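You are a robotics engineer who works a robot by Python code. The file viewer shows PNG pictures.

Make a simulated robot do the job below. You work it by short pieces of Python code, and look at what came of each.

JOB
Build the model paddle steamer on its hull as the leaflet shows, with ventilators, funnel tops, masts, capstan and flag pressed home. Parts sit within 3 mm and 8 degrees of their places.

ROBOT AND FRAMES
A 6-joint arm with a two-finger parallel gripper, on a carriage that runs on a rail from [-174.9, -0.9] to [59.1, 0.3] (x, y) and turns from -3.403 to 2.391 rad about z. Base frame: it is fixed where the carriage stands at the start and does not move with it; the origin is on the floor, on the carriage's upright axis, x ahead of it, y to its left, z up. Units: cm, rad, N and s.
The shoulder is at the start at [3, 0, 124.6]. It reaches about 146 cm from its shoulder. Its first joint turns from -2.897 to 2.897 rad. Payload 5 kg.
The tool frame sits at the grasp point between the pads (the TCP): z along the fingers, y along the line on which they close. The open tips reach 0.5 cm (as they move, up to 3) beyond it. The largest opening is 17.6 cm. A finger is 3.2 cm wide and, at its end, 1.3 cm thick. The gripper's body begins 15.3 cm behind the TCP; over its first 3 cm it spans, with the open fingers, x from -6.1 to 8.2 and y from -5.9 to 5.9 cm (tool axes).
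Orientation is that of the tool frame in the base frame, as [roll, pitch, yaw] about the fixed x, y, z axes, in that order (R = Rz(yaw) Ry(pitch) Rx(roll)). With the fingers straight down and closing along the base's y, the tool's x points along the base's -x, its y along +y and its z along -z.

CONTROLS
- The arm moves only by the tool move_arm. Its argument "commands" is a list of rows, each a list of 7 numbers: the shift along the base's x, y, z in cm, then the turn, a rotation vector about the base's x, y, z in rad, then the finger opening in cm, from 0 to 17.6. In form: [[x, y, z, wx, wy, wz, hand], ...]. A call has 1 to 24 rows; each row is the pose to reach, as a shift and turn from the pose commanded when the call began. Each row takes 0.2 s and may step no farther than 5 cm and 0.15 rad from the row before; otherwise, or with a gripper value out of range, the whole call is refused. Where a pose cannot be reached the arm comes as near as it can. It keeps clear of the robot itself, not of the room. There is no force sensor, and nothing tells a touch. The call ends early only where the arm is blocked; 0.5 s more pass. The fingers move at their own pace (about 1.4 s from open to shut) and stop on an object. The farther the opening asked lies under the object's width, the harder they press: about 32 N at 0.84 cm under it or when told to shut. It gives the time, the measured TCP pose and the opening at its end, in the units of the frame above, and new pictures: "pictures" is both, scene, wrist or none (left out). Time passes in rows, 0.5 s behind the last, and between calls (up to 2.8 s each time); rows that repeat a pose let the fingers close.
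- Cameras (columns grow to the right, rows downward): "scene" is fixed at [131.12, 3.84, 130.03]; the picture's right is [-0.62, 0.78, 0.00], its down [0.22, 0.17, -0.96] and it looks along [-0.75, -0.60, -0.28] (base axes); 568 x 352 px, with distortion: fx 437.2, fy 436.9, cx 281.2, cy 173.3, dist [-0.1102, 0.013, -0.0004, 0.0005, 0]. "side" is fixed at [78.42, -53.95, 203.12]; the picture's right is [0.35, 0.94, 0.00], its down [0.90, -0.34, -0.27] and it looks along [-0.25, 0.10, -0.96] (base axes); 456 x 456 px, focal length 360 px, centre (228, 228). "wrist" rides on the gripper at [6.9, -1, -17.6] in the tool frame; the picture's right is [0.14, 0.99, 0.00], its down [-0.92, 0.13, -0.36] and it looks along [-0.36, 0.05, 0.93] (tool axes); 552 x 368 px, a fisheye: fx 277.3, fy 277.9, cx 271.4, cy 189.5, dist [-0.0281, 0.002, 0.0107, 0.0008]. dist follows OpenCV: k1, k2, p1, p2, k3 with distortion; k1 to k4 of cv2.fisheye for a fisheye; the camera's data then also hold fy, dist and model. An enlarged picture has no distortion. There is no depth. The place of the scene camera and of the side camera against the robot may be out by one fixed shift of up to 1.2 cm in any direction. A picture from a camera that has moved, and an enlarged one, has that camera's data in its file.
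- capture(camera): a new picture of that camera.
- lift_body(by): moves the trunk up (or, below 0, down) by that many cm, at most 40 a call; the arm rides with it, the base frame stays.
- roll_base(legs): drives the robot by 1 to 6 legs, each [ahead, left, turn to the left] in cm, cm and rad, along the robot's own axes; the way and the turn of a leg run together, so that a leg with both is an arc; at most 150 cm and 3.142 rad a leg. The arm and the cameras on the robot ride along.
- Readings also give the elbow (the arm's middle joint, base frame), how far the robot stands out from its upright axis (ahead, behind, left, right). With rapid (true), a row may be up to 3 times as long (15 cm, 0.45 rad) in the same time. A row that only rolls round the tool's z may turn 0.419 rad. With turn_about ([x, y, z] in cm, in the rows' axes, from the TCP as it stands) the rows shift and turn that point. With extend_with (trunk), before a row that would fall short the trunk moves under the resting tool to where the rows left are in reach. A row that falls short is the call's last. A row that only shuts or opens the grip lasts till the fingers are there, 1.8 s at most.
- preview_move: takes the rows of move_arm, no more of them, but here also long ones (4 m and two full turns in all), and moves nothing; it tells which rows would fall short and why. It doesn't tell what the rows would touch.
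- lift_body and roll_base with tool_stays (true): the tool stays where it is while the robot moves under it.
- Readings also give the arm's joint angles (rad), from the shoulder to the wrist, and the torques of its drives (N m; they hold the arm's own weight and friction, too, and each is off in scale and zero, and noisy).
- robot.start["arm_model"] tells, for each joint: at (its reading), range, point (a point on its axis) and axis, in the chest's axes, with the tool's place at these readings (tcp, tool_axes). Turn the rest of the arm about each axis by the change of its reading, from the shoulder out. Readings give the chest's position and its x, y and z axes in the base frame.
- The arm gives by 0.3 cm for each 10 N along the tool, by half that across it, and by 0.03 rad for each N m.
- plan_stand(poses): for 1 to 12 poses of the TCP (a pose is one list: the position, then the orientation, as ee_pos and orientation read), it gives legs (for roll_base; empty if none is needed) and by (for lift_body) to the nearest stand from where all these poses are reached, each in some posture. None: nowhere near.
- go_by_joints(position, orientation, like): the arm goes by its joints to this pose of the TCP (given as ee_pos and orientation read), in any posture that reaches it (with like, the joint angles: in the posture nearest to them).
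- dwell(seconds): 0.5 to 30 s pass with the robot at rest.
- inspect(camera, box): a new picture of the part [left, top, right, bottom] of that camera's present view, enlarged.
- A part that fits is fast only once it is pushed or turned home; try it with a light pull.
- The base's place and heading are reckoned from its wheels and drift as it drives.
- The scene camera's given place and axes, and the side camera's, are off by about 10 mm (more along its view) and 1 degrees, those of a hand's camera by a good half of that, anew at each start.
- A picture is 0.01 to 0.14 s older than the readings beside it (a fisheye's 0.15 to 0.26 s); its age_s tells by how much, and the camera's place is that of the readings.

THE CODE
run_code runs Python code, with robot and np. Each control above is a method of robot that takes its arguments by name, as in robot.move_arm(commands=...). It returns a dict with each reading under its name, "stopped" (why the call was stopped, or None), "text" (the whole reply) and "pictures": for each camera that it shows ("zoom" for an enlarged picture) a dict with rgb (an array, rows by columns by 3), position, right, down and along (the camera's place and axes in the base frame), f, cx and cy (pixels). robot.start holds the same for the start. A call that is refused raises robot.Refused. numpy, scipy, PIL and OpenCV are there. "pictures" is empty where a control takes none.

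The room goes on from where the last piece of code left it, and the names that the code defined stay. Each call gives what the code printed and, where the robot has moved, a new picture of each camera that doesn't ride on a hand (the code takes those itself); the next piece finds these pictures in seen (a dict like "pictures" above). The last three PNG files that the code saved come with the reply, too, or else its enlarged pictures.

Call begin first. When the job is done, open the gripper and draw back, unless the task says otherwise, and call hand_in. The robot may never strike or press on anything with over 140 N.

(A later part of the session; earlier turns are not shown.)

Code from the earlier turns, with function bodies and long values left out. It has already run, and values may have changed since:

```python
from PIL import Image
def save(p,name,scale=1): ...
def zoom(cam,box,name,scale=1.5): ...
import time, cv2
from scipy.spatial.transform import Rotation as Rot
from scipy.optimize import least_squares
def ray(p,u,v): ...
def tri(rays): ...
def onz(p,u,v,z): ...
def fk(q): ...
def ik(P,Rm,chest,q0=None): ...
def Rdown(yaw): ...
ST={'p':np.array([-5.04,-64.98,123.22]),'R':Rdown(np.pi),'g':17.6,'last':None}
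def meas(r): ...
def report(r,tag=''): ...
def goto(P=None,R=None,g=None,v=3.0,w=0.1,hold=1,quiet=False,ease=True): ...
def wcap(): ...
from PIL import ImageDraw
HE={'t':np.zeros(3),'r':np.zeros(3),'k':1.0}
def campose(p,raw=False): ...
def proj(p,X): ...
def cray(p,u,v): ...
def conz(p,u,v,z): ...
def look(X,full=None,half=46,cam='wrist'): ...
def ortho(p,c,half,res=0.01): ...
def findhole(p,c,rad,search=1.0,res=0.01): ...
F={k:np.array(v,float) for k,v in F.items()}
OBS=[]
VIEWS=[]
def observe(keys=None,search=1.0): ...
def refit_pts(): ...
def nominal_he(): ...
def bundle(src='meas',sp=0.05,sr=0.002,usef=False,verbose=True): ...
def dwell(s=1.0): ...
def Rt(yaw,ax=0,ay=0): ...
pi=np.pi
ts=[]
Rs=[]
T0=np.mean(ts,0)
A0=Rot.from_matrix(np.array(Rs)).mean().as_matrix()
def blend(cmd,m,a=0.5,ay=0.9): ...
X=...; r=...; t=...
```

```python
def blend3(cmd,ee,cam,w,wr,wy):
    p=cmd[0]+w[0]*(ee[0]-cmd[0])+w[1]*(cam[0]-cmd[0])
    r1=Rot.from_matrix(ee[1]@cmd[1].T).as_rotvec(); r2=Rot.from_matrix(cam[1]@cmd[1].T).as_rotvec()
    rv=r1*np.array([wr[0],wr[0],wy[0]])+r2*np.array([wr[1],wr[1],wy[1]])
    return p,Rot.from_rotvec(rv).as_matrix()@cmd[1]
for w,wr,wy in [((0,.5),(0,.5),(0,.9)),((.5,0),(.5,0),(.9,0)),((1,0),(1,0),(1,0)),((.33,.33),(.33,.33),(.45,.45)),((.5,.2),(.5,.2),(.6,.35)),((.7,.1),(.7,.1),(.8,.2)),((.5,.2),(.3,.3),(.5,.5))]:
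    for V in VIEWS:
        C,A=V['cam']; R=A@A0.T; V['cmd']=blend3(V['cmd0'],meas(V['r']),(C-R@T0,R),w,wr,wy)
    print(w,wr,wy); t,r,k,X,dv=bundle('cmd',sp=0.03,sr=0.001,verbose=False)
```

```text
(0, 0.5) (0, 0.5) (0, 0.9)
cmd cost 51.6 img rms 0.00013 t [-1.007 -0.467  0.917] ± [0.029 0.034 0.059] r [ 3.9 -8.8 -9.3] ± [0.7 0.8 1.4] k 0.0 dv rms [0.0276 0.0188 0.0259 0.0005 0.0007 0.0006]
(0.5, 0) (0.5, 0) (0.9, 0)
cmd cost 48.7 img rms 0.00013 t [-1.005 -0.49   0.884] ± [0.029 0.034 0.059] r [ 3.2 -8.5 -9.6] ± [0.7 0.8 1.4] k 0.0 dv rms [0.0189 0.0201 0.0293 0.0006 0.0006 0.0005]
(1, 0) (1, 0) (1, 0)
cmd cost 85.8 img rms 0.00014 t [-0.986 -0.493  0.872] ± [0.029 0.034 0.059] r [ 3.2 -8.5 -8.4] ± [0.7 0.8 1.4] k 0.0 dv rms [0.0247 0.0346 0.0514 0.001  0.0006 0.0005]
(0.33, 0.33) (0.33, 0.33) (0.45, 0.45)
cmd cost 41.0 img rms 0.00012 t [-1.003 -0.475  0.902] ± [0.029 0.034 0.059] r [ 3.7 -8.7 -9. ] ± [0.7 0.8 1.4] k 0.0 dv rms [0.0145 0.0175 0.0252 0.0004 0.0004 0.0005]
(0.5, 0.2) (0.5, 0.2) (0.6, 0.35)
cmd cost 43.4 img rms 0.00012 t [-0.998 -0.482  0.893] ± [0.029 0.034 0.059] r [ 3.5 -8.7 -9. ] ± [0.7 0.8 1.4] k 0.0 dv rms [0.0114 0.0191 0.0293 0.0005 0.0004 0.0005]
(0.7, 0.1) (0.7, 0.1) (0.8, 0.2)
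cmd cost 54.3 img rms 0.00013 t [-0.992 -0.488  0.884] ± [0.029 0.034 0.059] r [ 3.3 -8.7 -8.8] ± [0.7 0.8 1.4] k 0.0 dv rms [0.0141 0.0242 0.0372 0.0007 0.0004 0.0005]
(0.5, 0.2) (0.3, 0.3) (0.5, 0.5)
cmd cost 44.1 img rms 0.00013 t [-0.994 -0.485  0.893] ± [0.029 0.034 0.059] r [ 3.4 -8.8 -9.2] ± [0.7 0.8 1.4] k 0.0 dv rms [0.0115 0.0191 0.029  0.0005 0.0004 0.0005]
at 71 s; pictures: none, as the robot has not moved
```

```python
for V in VIEWS:
    C,A=V['cam']; R=A@A0.T; V['cmd']=blend3(V['cmd0'],meas(V['r']),(C-R@T0,R),(.33,.33),(.33,.33),(.45,.45))
t,r,k,X,dv=bundle('cmd',sp=0.025,sr=0.0006); HE['t'],HE['r']=t,r; F.update(X)
TC=T0+A0@HE['t']; AC=A0@Rot.from_rotvec(HE['r']).as_matrix(); print(TC,AC)
FIX={}
def rawpose(p):
    C=np.array(p['position'],float); A=np.array([p['right'],p['down'],p['along']],float).T
    U,_,Vt=np.linalg.svd(A); return C,U@Vt
def campose(p,raw=False):
    if raw: return rawpose(p)
    if 'tool' in p:
        P,R=p['tool']; return P+R@TC,R@AC
    if p.get('cam') in FIX: return FIX[p['cam']]
    return rawpose(p)
def view(wait=0.7,contact=False):
    if wait: dwell(wait)
    p=wcap(); p['cam']='wrist'; C,A=rawpose(p); R=A@A0.T
    w=((.5,.5),(.5,.5),(.5,.5)) if contact else ((.33,.33),(.33,.33),(.45,.45))
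    p['tool']=blend3((ST['p'],ST['R']),meas(ST['last']),(C-R@T0,R),*w); p['gap']=ST['last']['finger_gap']
    return p
def fixed(cam):
    p=robot.capture(camera=cam)['pictures'][cam]; p['cam']=cam; return p
def look(X,full,half=46):
    cam=full['cam']; u,v=proj(full,X); H,W=full['rgb'].shape[:2]
    if not(0<u<W and 0<v<H): return None
    hv=half if cam!='scene' else half*352/568
    u=min(max(u,half),W-half); v=min(max(v,hv),H-hv)
    p=robot.inspect(camera=cam,box=[int(round(u-half)),int(round(v-hv)),int(round(u+half)),int(round(v+hv))])['pictures']['zoom']
    p['cam']=cam
    for k in ('tool','gap'):
        if k in full: p[k]=full[k]
    return p
def grid(p,c,half,res=0.01,step=1.0,marks=(),lines=True):
    im,xs,ys=ortho(p,c,half,res); I=Image.fromarray(im); d=ImageDraw.Draw(I,'RGBA')
    for x in np.arange(np.ceil(xs[0]/step)*step,xs[-1],step):
        v=(x-xs[0])/res; d.line([(0,v),(I.width if lines else 12,v)],fill=(0,120,255,90 if lines else 255)); d.text((1,v+1),'%g'%round(x,2),fill=(0,0,255))
    for y in np.arange(np.ceil(ys[0]/step)*step,ys[-1],step):
        u=(y-ys[0])/res; d.line([(u,0),(u,I.height if lines else 12)],fill=(0,120,255,90 if lines else 255)); d.text((u+2,1),'%g'%round(y,2),fill=(0,0,255))
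    return I
goto([60,-48,114]); goto([80,-45,113])
f=view(); save(f,'a.png',2)
p=look([80,-45,96],f,80); save(p,'b.png',2); H1=p
```

```text
cmd cost 51.5 img rms 0.00013 t [-1.006 -0.49   0.915] ± [0.025 0.03  0.047] r [ 3.5 -8.6 -8.9] ± [0.6 0.7 1.1] k 0.0 dv rms [0.017  0.0196 0.0232 0.0003 0.0003 0.0004]
   b1 [ 34.68 -47.03  89.47]
   b2 [ 42.29 -47.    89.47]
   b3 [ 46.69 -46.98  89.48]
   b4 [ 54.3  -46.96  89.48]
   d1 [ 40.14 -62.01  90.69]
   d2 [ 46.14 -61.99  90.68]
   f1 [ 29.81 -55.85  93.39]
   s1 [ 44.01 -54.    91.29]
   s2 [ 50.02 -53.98  91.28]
[  6.92557492  -1.9765337  -16.5801322 ] [[ 0.14338201 -0.92295982 -0.35719291]
 [ 0.98960482  0.13776844  0.04125725]
 [ 0.01113113 -0.35939538  0.933119  ]]
 t 73.1 pos [ 59.97 -48.03 113.87] err [-0.03 -0.03 -0.13] rot [1. 3. 6.] gap 17.57 stop None
 t 75.4 pos [ 79.96 -44.79 113.07] err [-0.04  0.21  0.07] rot [1. 1. 6.] gap 17.57 stop None
at 76 s; pictures: scene, side, a.png, b.png
```

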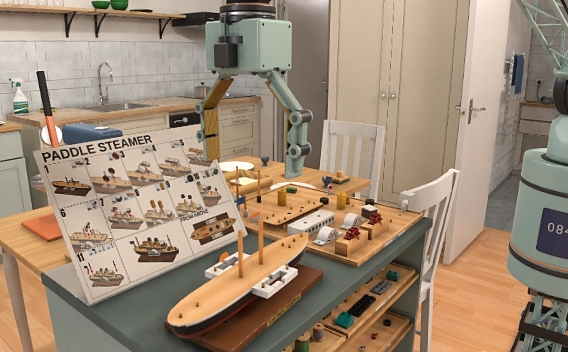

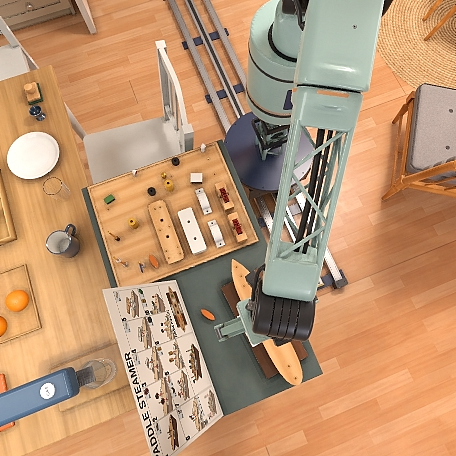

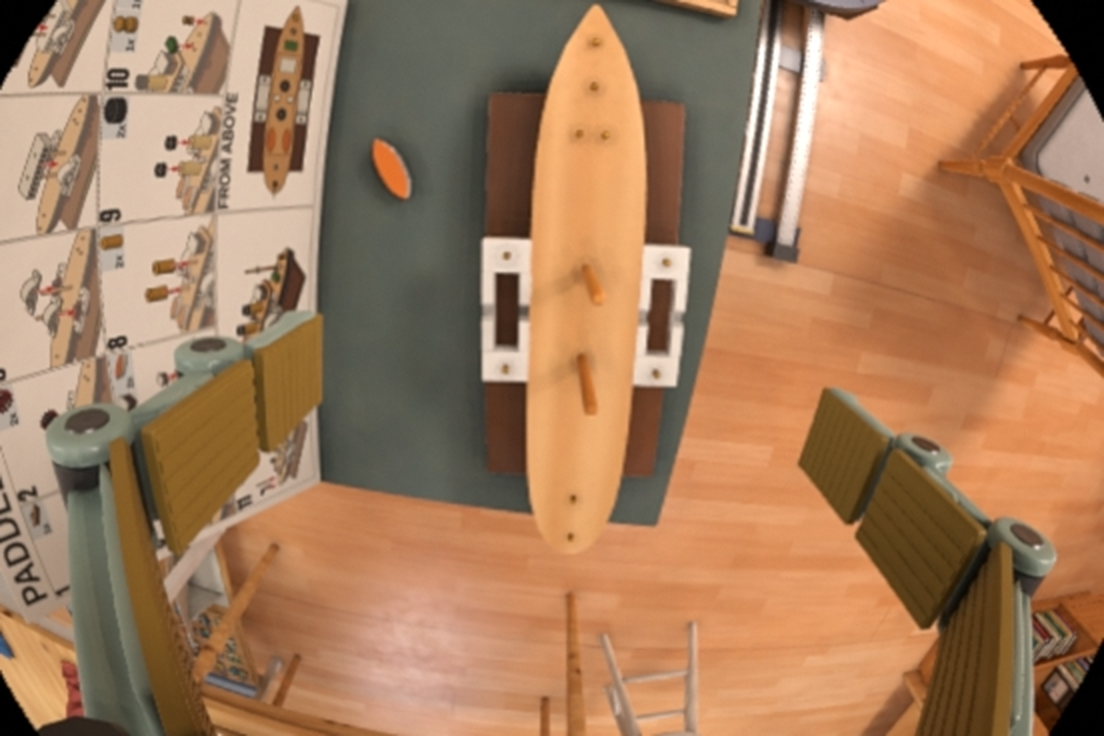

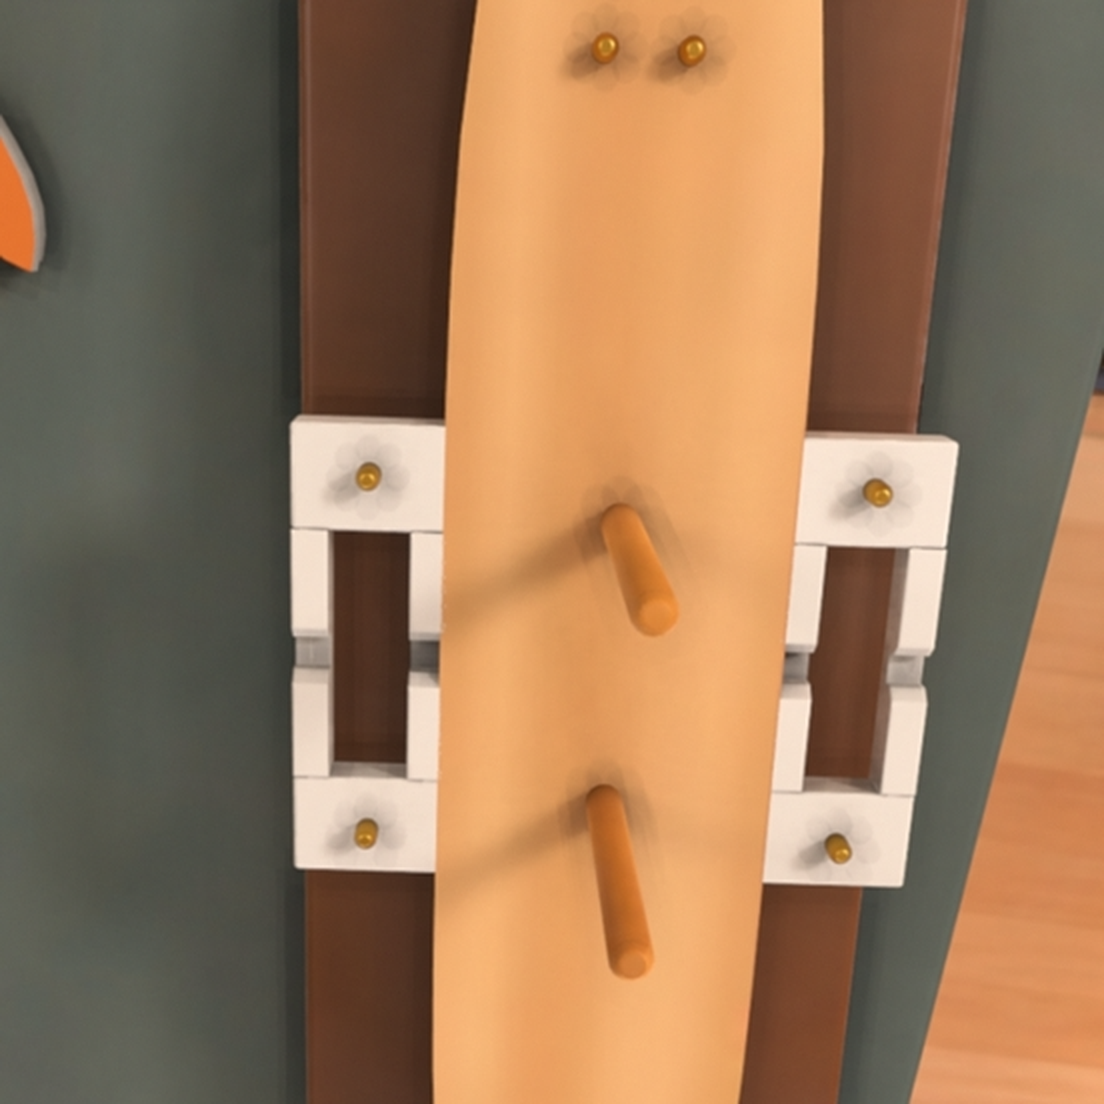

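```python
G={}
for k,uv in {'cap':(595,43),'fm':(594,87),'h1':(579,134),'h2':(604,135),'pF':(506,256),'pA':(505,369),'sF':(666,262),'sA':(656,373),'mm':(573,498),'fl':(571,537)}.items():
    G[k]=conz(f,uv[0]/2,uv[1]/2,96.0)
for k,uv in {'postF':(599,297),'postA':(591,409)}.items(): G[k]=conz(f,uv[0]/2,uv[1]/2,104.0)
for k in G: print(k,G[k].round(2))
HV=[]
def tiles(f,pts):
    T={k:look(X,f) for k,X in pts.items()}; T={k:v for k,v in T.items() if v is not None}; T['full']=f; return T
HV.append(tiles(f,G))
def crop(p,X,halfcm=1.2,size=220):
    u,v=proj(p,X); C,A=campose(p); s=halfcm*p['f']/((X-C)@A[:,2])
    M=np.array([[2*s/size,0,u-s],[0,2*s/size,v-s]])
    return cv2.warpAffine(np.asarray(p['rgb']).astype('uint8'),M,(size,size),flags=cv2.INTER_CUBIC|cv2.WARP_INVERSE_MAP)
def montage(ims,ncol,name):
    ims=[np.asarray(i) for i in ims]; h=max(i.shape[0] for i in ims); w=max(i.shape[1] for i in ims)
    out=np.zeros((((len(ims)-1)//ncol+1)*(h+2),ncol*(w+2),3),'uint8')
    for n,i in enumerate(ims): a,b=n//ncol*(h+2),n%ncol*(w+2); out[a:a+i.shape[0],b:b+i.shape[1]]=i[...,:3]
    Image.fromarray(out).save(name)
for P,R in [([68,-36,111],Rt(pi)),([92,-40,111],Rt(pi))]:
    goto(P,R); HV.append(tiles(view(),G))
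montage([crop(T[k],G[k],1.5,180) if k in T else np.zeros((180,180,3)) for T in HV for k in G],6,'a.png')
```

```text
cap [ 64.3  -45.31  96.  ]
fm [ 67.13 -44.98  96.  ]
h1 [ 70.2  -45.44  96.  ]
h2 [ 70.01 -43.96  96.  ]
pF [ 78.24 -48.73  96.  ]
pA [ 85.53 -47.9   96.  ]
sF [ 77.09 -38.92  96.  ]
sA [ 84.37 -38.1   96.  ]
mm [ 94.63 -41.95  96.  ]
fl [ 98.18 -41.49  96.  ]
postF [ 78.31 -43.69 104.  ]
postA [ 84.06 -43.1  104.  ]
 t 78.2 pos [ 67.96 -35.97 111.16] err [-0.04  0.03  0.16] rot [ 1. -1. -5.] gap 17.57 stop None
 t 81.6 pos [ 91.92 -39.79 111.15] err [-0.08  0.21  0.15] rot [ 1.  4. -5.] gap 17.57 stop None
at 82 s; pictures: scene, side, a.png
```

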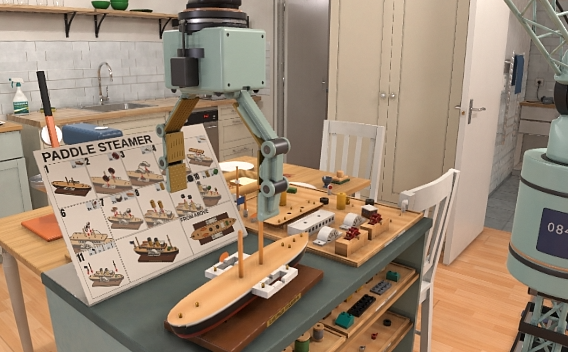

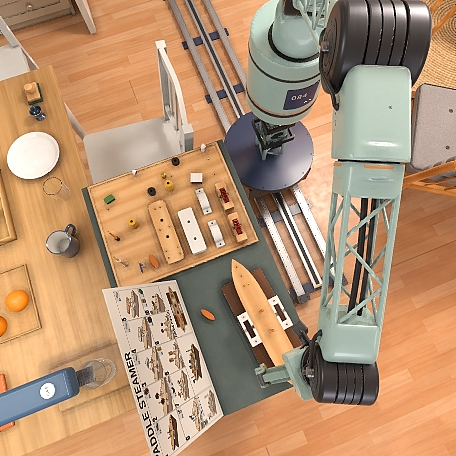

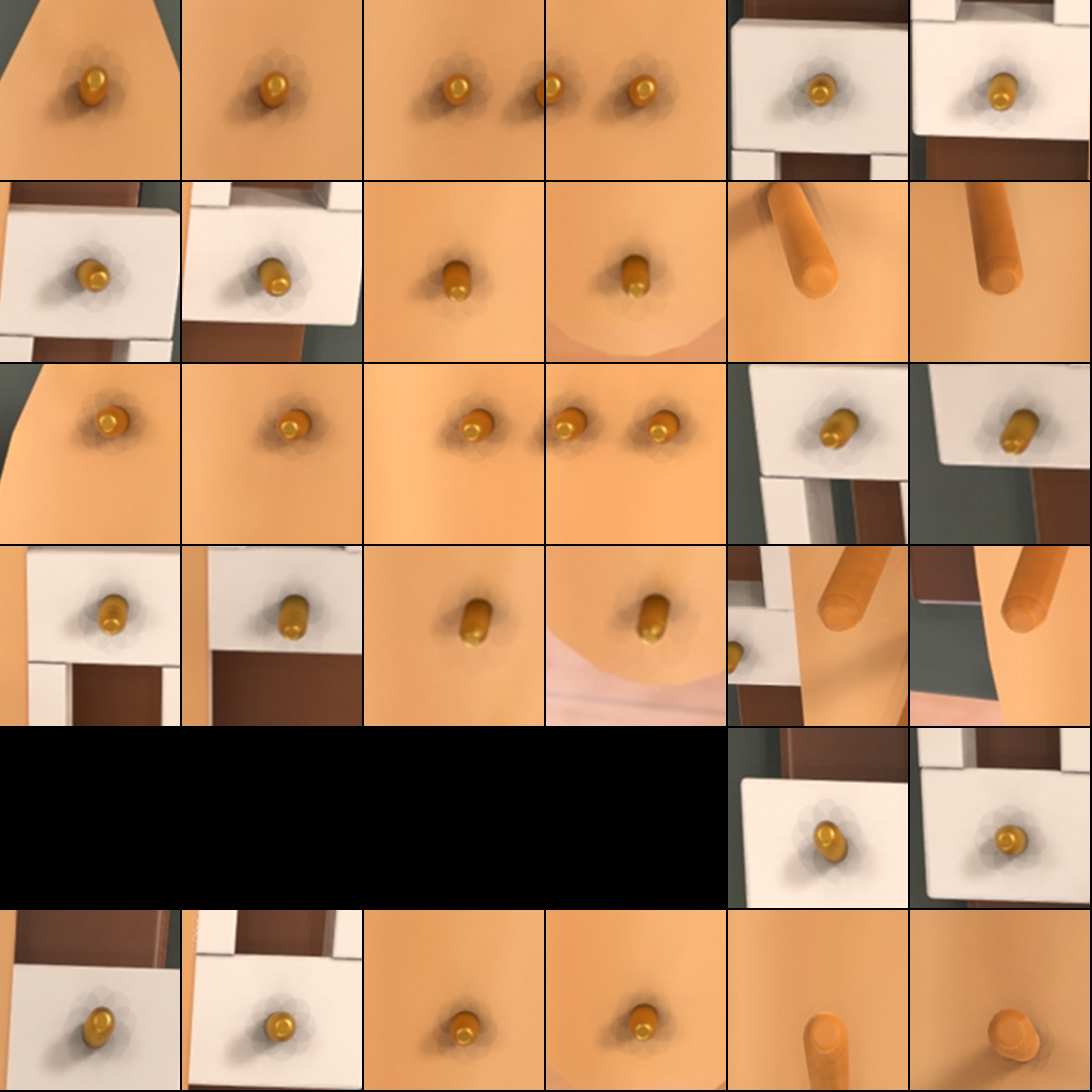

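```python
def uncrop(p,X,halfcm,size,x,y):
    u,v=proj(p,X); C,A=campose(p); s=halfcm*p['f']/((X-C)@A[:,2]); return u-s+x*2*s/size, v-s+y*2*s/size
cl=[dict(cap=(96,80),fm=(275,84),h1=(459,88),h2=(646,88),pF=(821,92),pA=(1002,99),sF=(98,279),sA=(278,284),mm=(458,292),fl=(636,289),postF=(817,278),postA=(1001,278)),
dict(cap=(108,421),fm=(289,427),h1=(471,431),h2=(657,432),pF=(831,438),pA=(1011,445),sF=(112,625),sA=(291,632),mm=(472,637),fl=(650,634),postF=(838,612),postA=(1022,614)),
dict(pF=(826,835),pA=(1006,840),sF=(101,1021),sA=(281,1026),mm=(464,1034),fl=(644,1028),postF=(825,1033),postA=(1010,1030))]
G2={}
for k in G:
    rs=[cray(T[k],*uncrop(T[k],G[k],1.5,180,c[k][0]%182,c[k][1]%182)) for T,c in zip(HV,cl) if k in c]
    G2[k],e=tri(rs); print(k,G2[k].round(2),e)
G=G2
def circ(c,r,n=40): a=np.linspace(0,2*pi,n); return np.c_[c[0]+r*np.cos(a),c[1]+r*np.sin(a),np.full(n,c[2])]
def cropov(p,X,halfcm,size,curves,col=(0,0,255)):
    im=crop(p,X,halfcm,size).copy(); u,v=proj(p,X); C,A=campose(p); s=halfcm*p['f']/((X-C)@A[:,2])
    for cv in curves:
        q=(proj(p,cv)-[u-s,v-s])*size/(2*s); cv2.polylines(im,[np.round(q*16).astype('int32')],False,col,1,cv2.LINE_AA,4)
    return im
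goto([84,-50,111],Rt(pi-1.57)); HV.append(tiles(view(),G))
montage([cropov(T[k],G[k],.75,180,[circ(G[k],.13 if k[:4]!='post' else .25)]) if k in T else np.zeros((180,180,3)) for T in HV for k in G],6,'a.png')
```

```text
cap [ 63.85 -45.23  94.99] [0.051, 0.051]
fm [ 66.84 -44.91  95.  ] [0.031, 0.031]
h1 [ 70.05 -45.36  95.07] [0.045, 0.045]
h2 [ 69.85 -43.76  95.13] [0.046, 0.046]
pF [ 78.33 -48.74  95.28] [0.052, 0.041, 0.016]
pA [ 85.88 -47.91  95.33] [0.058, 0.05, 0.011]
sF [ 77.22 -38.6   95.3 ] [0.054, 0.03, 0.029]
sA [ 84.76 -37.79  95.34] [0.034, 0.021, 0.015]
mm [ 95.46 -41.71  95.24] [0.042, 0.037, 0.021]
fl [ 99.   -41.32  95.27] [0.055, 0.042, 0.043]
postF [ 78.53 -43.59 103.04] [0.081, 0.056, 0.036]
postA [ 84.5  -42.93 103.06] [0.069, 0.05, 0.035]
 t 86.3 pos [ 84.02 -50.14 111.07] err [ 0.02 -0.14  0.07] rot [ 2. -5. -2.] gap 17.57 stop None
at 87 s; pictures: scene, side, a.png
```

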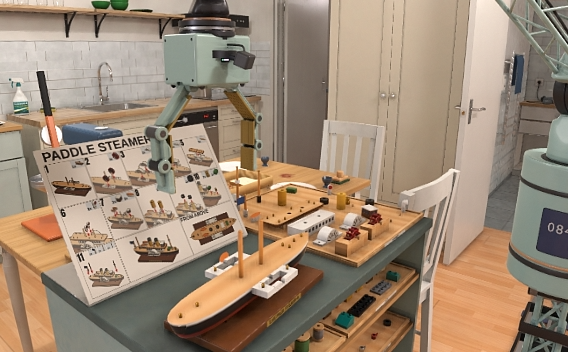

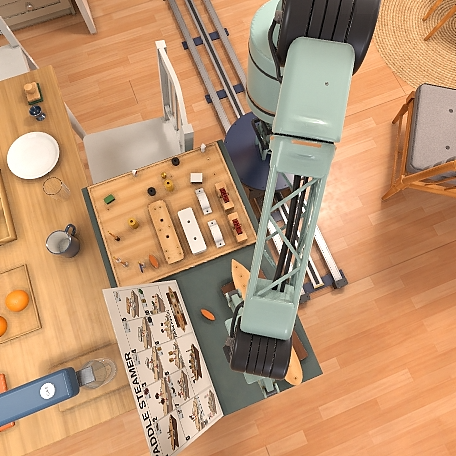

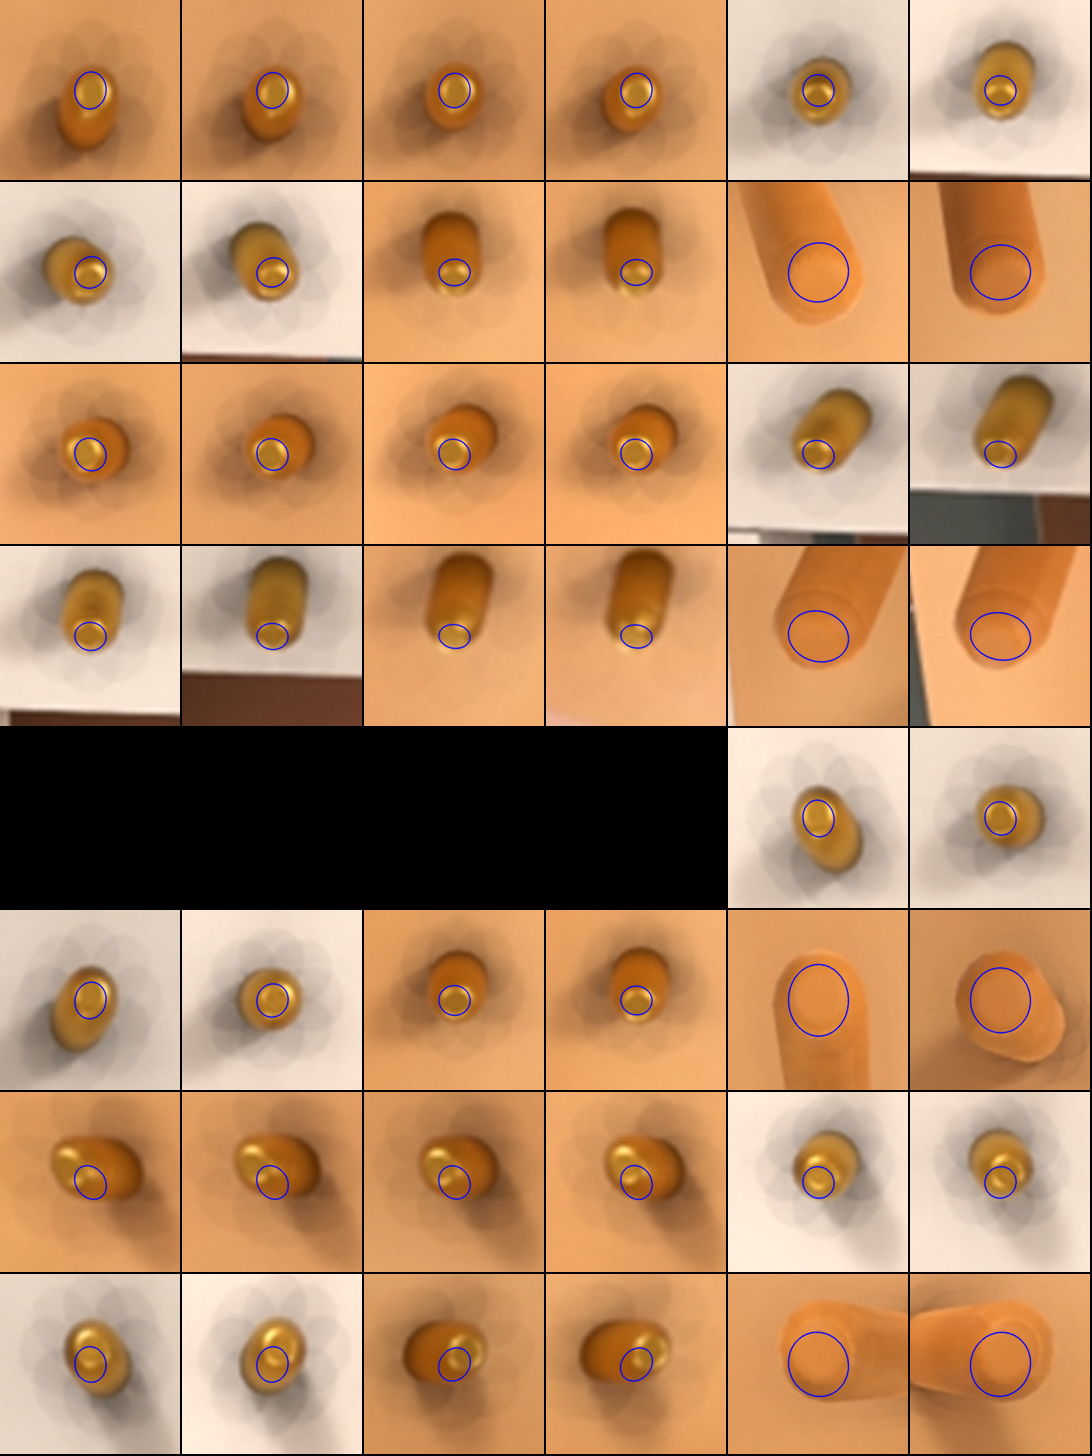

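```python
from scipy.ndimage import map_coordinates, gaussian_filter
def featimg(p,kind):
    key='feat_'+kind
    if key not in p:
        a=gaussian_filter(np.asarray(p['rgb']).astype('float32'),(0.8,0.8,0))+1
        if kind=='br': p[key]=(a[...,2]/a[...,0])[...,None]*255
        elif kind=='rgb': p[key]=a
        elif kind=='chroma': p[key]=a/a.sum(2,keepdims=True)*600
    return p[key]
def edges(p,pts,kind='br',sign=1,search=0.15,step=4.0,minstr=1.5):
    """find outline of convex body pts in picture p; gives (normal xy, offset in normalised coords, 3d pt)"""
    q=proj(p,pts); hull=cv2.convexHull(q.astype('float32'),returnPoints=False).ravel(); Hq=q[hull]; c=Hq.mean(0)
    C,A=campose(p); sc=p['f']/((pts.mean(0)-C)@A[:,2]); S=[];N=[]
    seg=np.roll(Hq,-1,0)-Hq; L=np.linalg.norm(seg,axis=1); cum=np.r_[0,np.cumsum(L)]
    for s in np.arange(0,cum[-1],max(step,cum[-1]/160)):
        i=np.searchsorted(cum,s,'right')-1; pt=Hq[i]+seg[i]*(s-cum[i])/L[i]; n=np.array([seg[i,1],-seg[i,0]])/L[i]
        if n@(pt-c)<0: n=-n
        S.append(pt);N.append(n)
    S=np.array(S);N=np.array(N); ts=np.arange(-search*sc,search*sc,.25); im=featimg(p,kind); Hh,W=im.shape[:2]
    U=S[:,None]+N[:,None]*ts[None,:,None]
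    pr=np.stack([map_coordinates(im[...,ch],[U[...,1],U[...,0]],order=1,mode='nearest') for ch in range(im.shape[2])],-1)
    g=np.gradient(gaussian_filter(pr,(0,2,0)),axis=1)*4
    g=g[...,0]*sign if kind=='br' else np.linalg.norm(g,axis=-1)
    j=g.argmax(1); st=g.max(1); E=S+N*ts[j][:,None]
    ok=(st>minstr)&(j>1)&(j<len(ts)-2)&(E[:,0]>3)&(E[:,0]<W-4)&(E[:,1]>3)&(E[:,1]<Hh-4)
    En=(E-[p['cx'],p['cy']])/p['f']
    return N[ok],(N*En).sum(1)[ok],E[ok],sc/p['f']
def support(C,A,pts,N):
    Y=(pts-C)@A; return (N@(Y[:,:2]/Y[:,2:]).T).max(1)
def lathe(prof,n=32):
    a=np.linspace(0,2*pi,n,endpoint=False); return np.vstack([np.c_[r*np.cos(a),r*np.sin(a),np.full(n,z)] for r,z in prof])
for P,R in [([72,-50,111],Rt(pi-1.57)),([90,-40,111],Rt(pi-3.0)),([70,-42,111],Rt(pi-3.0)),([80,-36,111],Rt(pi-1.57)),([68,-48,111],Rt(pi))]:
    goto(P,R); HV.append(tiles(view(),G)); HV[-1]['r']=ST['last']; HV[-1]['cmd']=(ST['p'],ST['R'])
def pegmodel(c,h=0.8,r=.25,rt=.13,ch=.2): return lathe([(r,-h),(r,-ch),(rt,0)])+c
ims=[]
for T in HV[3:]:
    for k in G:
        if k not in T: ims.append(np.zeros((180,180,3))); continue
        c=G[k]; m=pegmodel(c) if k[:4]!='post' else pegmodel(c,8.5,.39,.25,.2)
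        N,d,E,_=edges(T[k],m,search=.25); im=crop(T[k],c,.9,180).copy()
        u,v=proj(T[k],c); C,A=campose(T[k]); s=.9*T[k]['f']/((c-C)@A[:,2])
        for e in (E-[u-s,v-s])*90/s: cv2.circle(im,(int(round(e[0])),int(round(e[1]))),1,(0,0,255),-1)
        ims.append(im)
montage(ims[:48],8,'a.png')
```

```text
t 88.7 pos [ 72.07 -50.22 110.92] err [ 0.07 -0.22 -0.08] rot [ 1. -8. -2.] gap 17.57 stop None
 t 93.1 pos [ 90.01 -39.95 111.07] err [0.01 0.05 0.07] rot [ 1.  9. -2.] gap 17.57 stop None
 t 96.0 pos [ 70.   -41.93 111.12] err [0.   0.07 0.12] rot [-1. -2.  1.] gap 17.57 stop None
 t 100.6 pos [ 79.94 -35.82 110.96] err [-0.06  0.18 -0.04] rot [-3.  4. -2.] gap 17.57 stop None
 t 105.4 pos [ 67.86 -48.03 111.07] err [-0.14 -0.03  0.07] rot [ 1. -1.  3.] gap 17.57 stop None
at 106 s; pictures: scene, side, a.png
```

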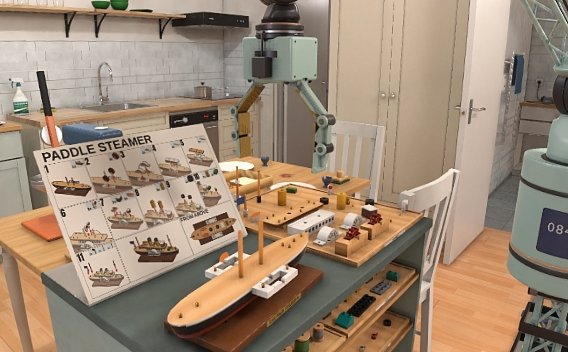

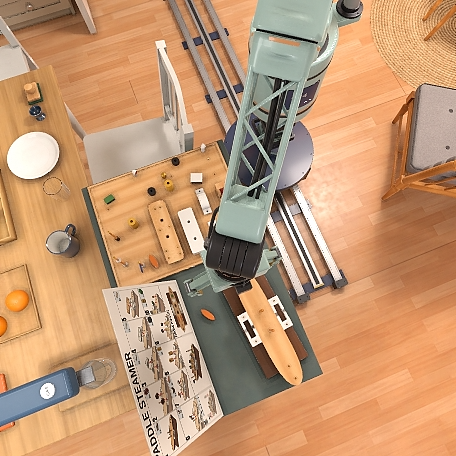

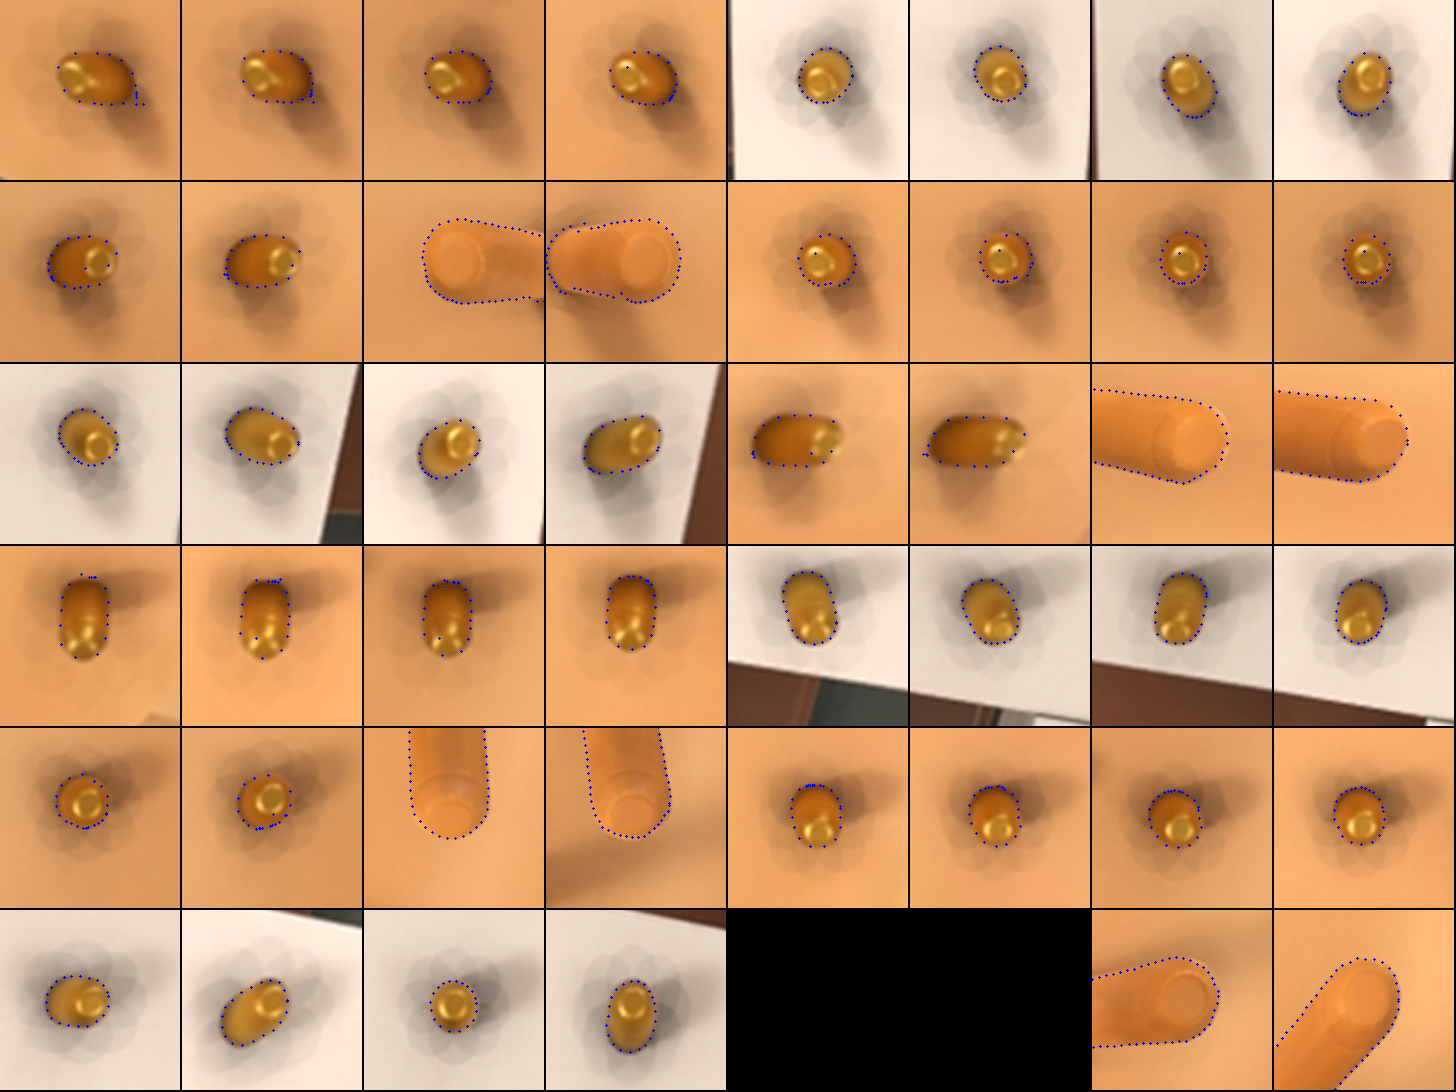

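```python
def pertpose(p,dv):
    P,R=p['tool']; R=Rot.from_rotvec(dv[3:]).as_matrix()@R; P=P+dv[:3]; return P+R@TC,R@AC
keys=list(G); nv=len(HV)
def models(x):
    X=x[:36].reshape(12,3); hd,hs,hp,r,rp=x[36:41]
    return {k:(pegmodel(X[i],hp,rp,.25,.2) if k[:4]=='post' else pegmodel(X[i],hs if k[0] in 'ps' else hd,r)) for i,k in enumerate(keys)}
x=np.r_[np.array([G[k] for k in keys]).ravel(),.7,.8,8.5,.25,.39,np.zeros(6*nv)]
for it,srch in enumerate([.25,.1]):
    M=models(x); ob=[]
    for vi,T in enumerate(HV):
        dv=x[41:].reshape(-1,6)[vi]
        for k in keys:
            if k in T:
                q=dict(T[k]); P,R=q['tool']; q['tool']=(P+dv[:3],Rot.from_rotvec(dv[3:]).as_matrix()@R)
                N,d,E,s=edges(q,M[k],search=srch,minstr=3)
                if len(N)>8: ob.append((vi,k,N,d,s))
    def fres(x):
        M=models(x); dv=x[41:].reshape(-1,6); cp=[pertpose(T['full'],dv[i]) for i,T in enumerate(HV)]
        rs=np.concatenate([(support(*cp[vi],M[k],N)-d)/s/0.015*min(1,np.sqrt(30/len(N))) for vi,k,N,d,s in ob])
        rs=np.sign(rs)*np.sqrt(np.log1p(rs**2))
        return np.r_[rs*.6,(dv[:,:3]/.04).ravel(),(dv[:,3:]/.0007).ravel()]
    s=least_squares(fres,x,x_scale=np.r_[np.full(41,.02),np.tile([.02]*3+[.0005]*3,nv)],max_nfev=25); x=s.x; print(s.cost,len(s.fun))
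for i,k in enumerate(keys): G[k]=x[3*i:3*i+3].copy(); print(k,G[k].round(3))
print(x[36:41].round(3)); print((x[41:].reshape(-1,6)*[1,1,1,1000,1000,1000]).round(2))
ax=(G['fl']-G['cap'])[:2]; HYAW=np.arctan2(ax[1],ax[0]); HO=(G['postF']+G['postA'])/2
ex=np.array([np.cos(HYAW),np.sin(HYAW),0]); ey=np.array([-ex[1],ex[0],0]); print(HYAW,HO)
for k in keys: print(k,round((G[k]-HO)@ex,3),round((G[k]-HO)@ey,3))
save(HV[-1]['full'],'a.png')
```

```text
303.19170360904025 3479
151.77562765416678 3347
cap [ 63.845 -45.182  95.221]
fm [ 66.833 -44.846  95.222]
h1 [ 70.009 -45.302  95.222]
h2 [ 69.829 -43.71   95.224]
pF [ 78.354 -48.71   95.318]
pA [ 85.92  -47.873  95.331]
sF [ 77.227 -38.556  95.31 ]
sA [ 84.797 -37.718  95.319]
mm [ 95.519 -41.665  95.241]
fl [ 99.104 -41.268  95.242]
postF [ 78.581 -43.541 103.113]
postA [ 84.554 -42.877 103.13 ]
[0.672 0.742 8.568 0.236 0.386]
[[-0.05  0.03  0.06 -0.14  0.8  -0.08]
 [ 0.02  0.06  0.02  0.02  0.1   1.09]
 [ 0.05  0.03  0.03  0.02  0.16 -0.32]
 [ 0.   -0.06 -0.03  0.03 -0.55  0.22]
 [-0.03 -0.06  0.03 -0.05  0.14  0.03]
 [-0.05 -0.02 -0.03 -0.27  0.16  0.12]
 [ 0.05  0.05  0.02  0.16 -0.42 -0.41]
 [ 0.06 -0.06 -0.05 -0.11 -0.21 -0.28]
 [-0.05  0.03 -0.05 -0.07  0.89  0.27]]
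0.11054475671267161 [ 81.56760583 -43.20932315 103.12163388]
cap -17.832 -0.005
fm -14.825 -0.001
h1 -11.719 -0.805
h2 -11.722 0.798
pF -3.801 -5.113
pA 3.811 -5.116
sF -3.801 5.103
sA 3.816 5.102
mm 14.037 -0.004
fl 17.644 -0.005
postF -3.005 -0.001
postA 3.005 0.001
at 106 s; pictures: a.png
```

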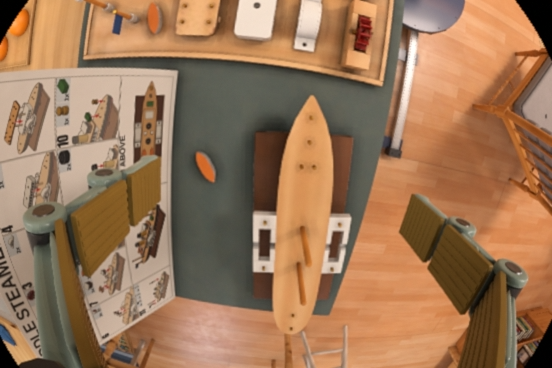

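```python
goto([80,-56,112],Rt(pi-1.57,-0.45,0)); f=view(); save(f,'a.png',2)
```

```text
t 110.3 pos [ 80.06 -56.03 112.01] err [ 0.06 -0.03  0.01] rot [ 4. -4.  1.] gap 17.57 stop None
at 111 s; pictures: scene, side, a.png
```

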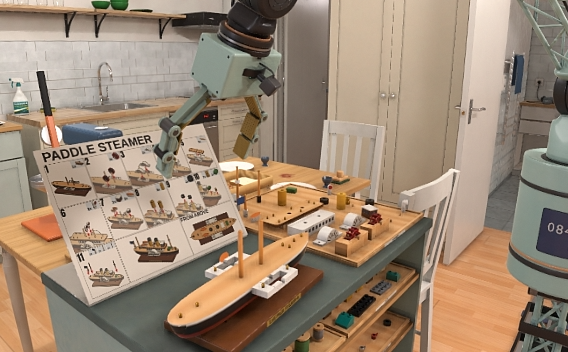

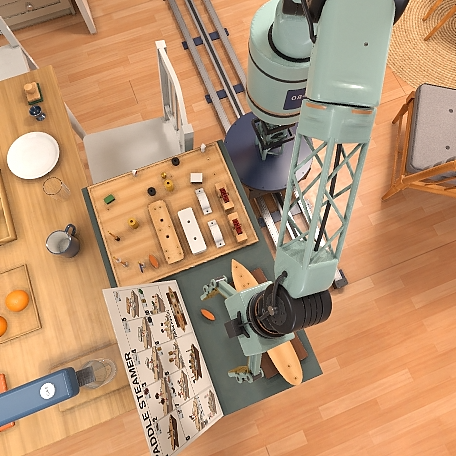

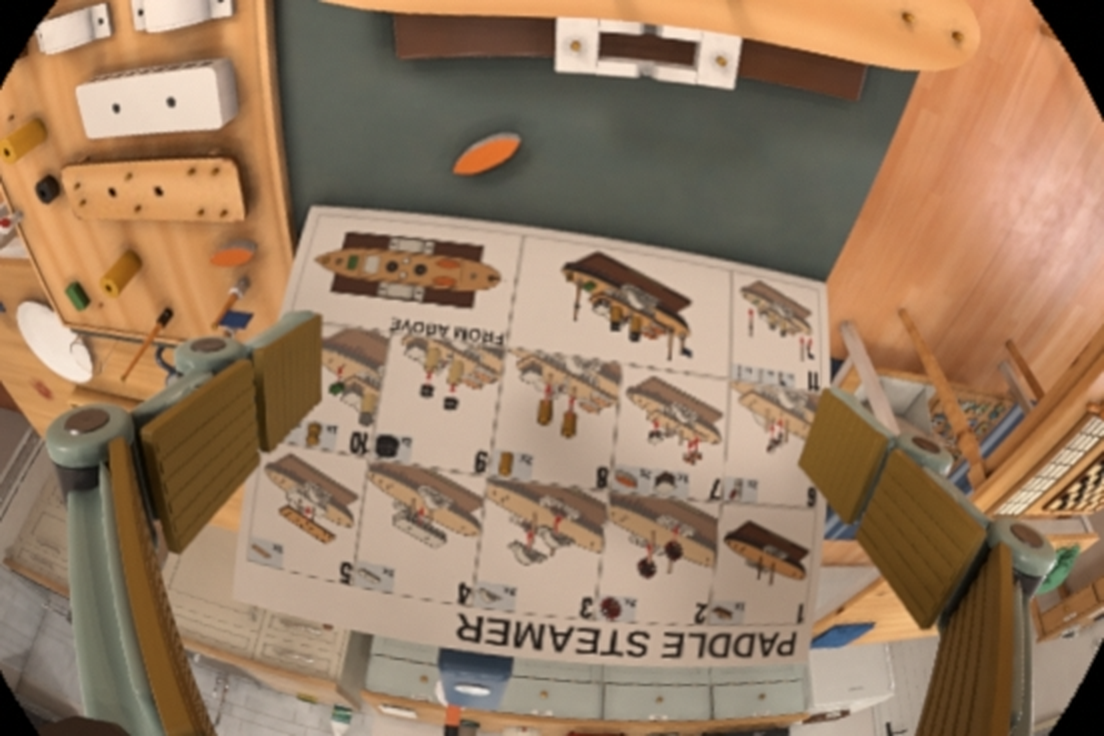

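```python
def wz(box,name,rot=True,scale=2):
    p=robot.inspect(camera='wrist',box=box)['pictures']['zoom']; a=np.asarray(p['rgb'])
    if rot: a=a[::-1,::-1]
    save({'rgb':a},name,scale)
wz([155,90,255,180],'a.png'); wz([270,110,360,200],'b.png'); wz([345,125,425,205],'c.png')
```

```text
at 111 s; pictures: a.png, b.png, c.png
```

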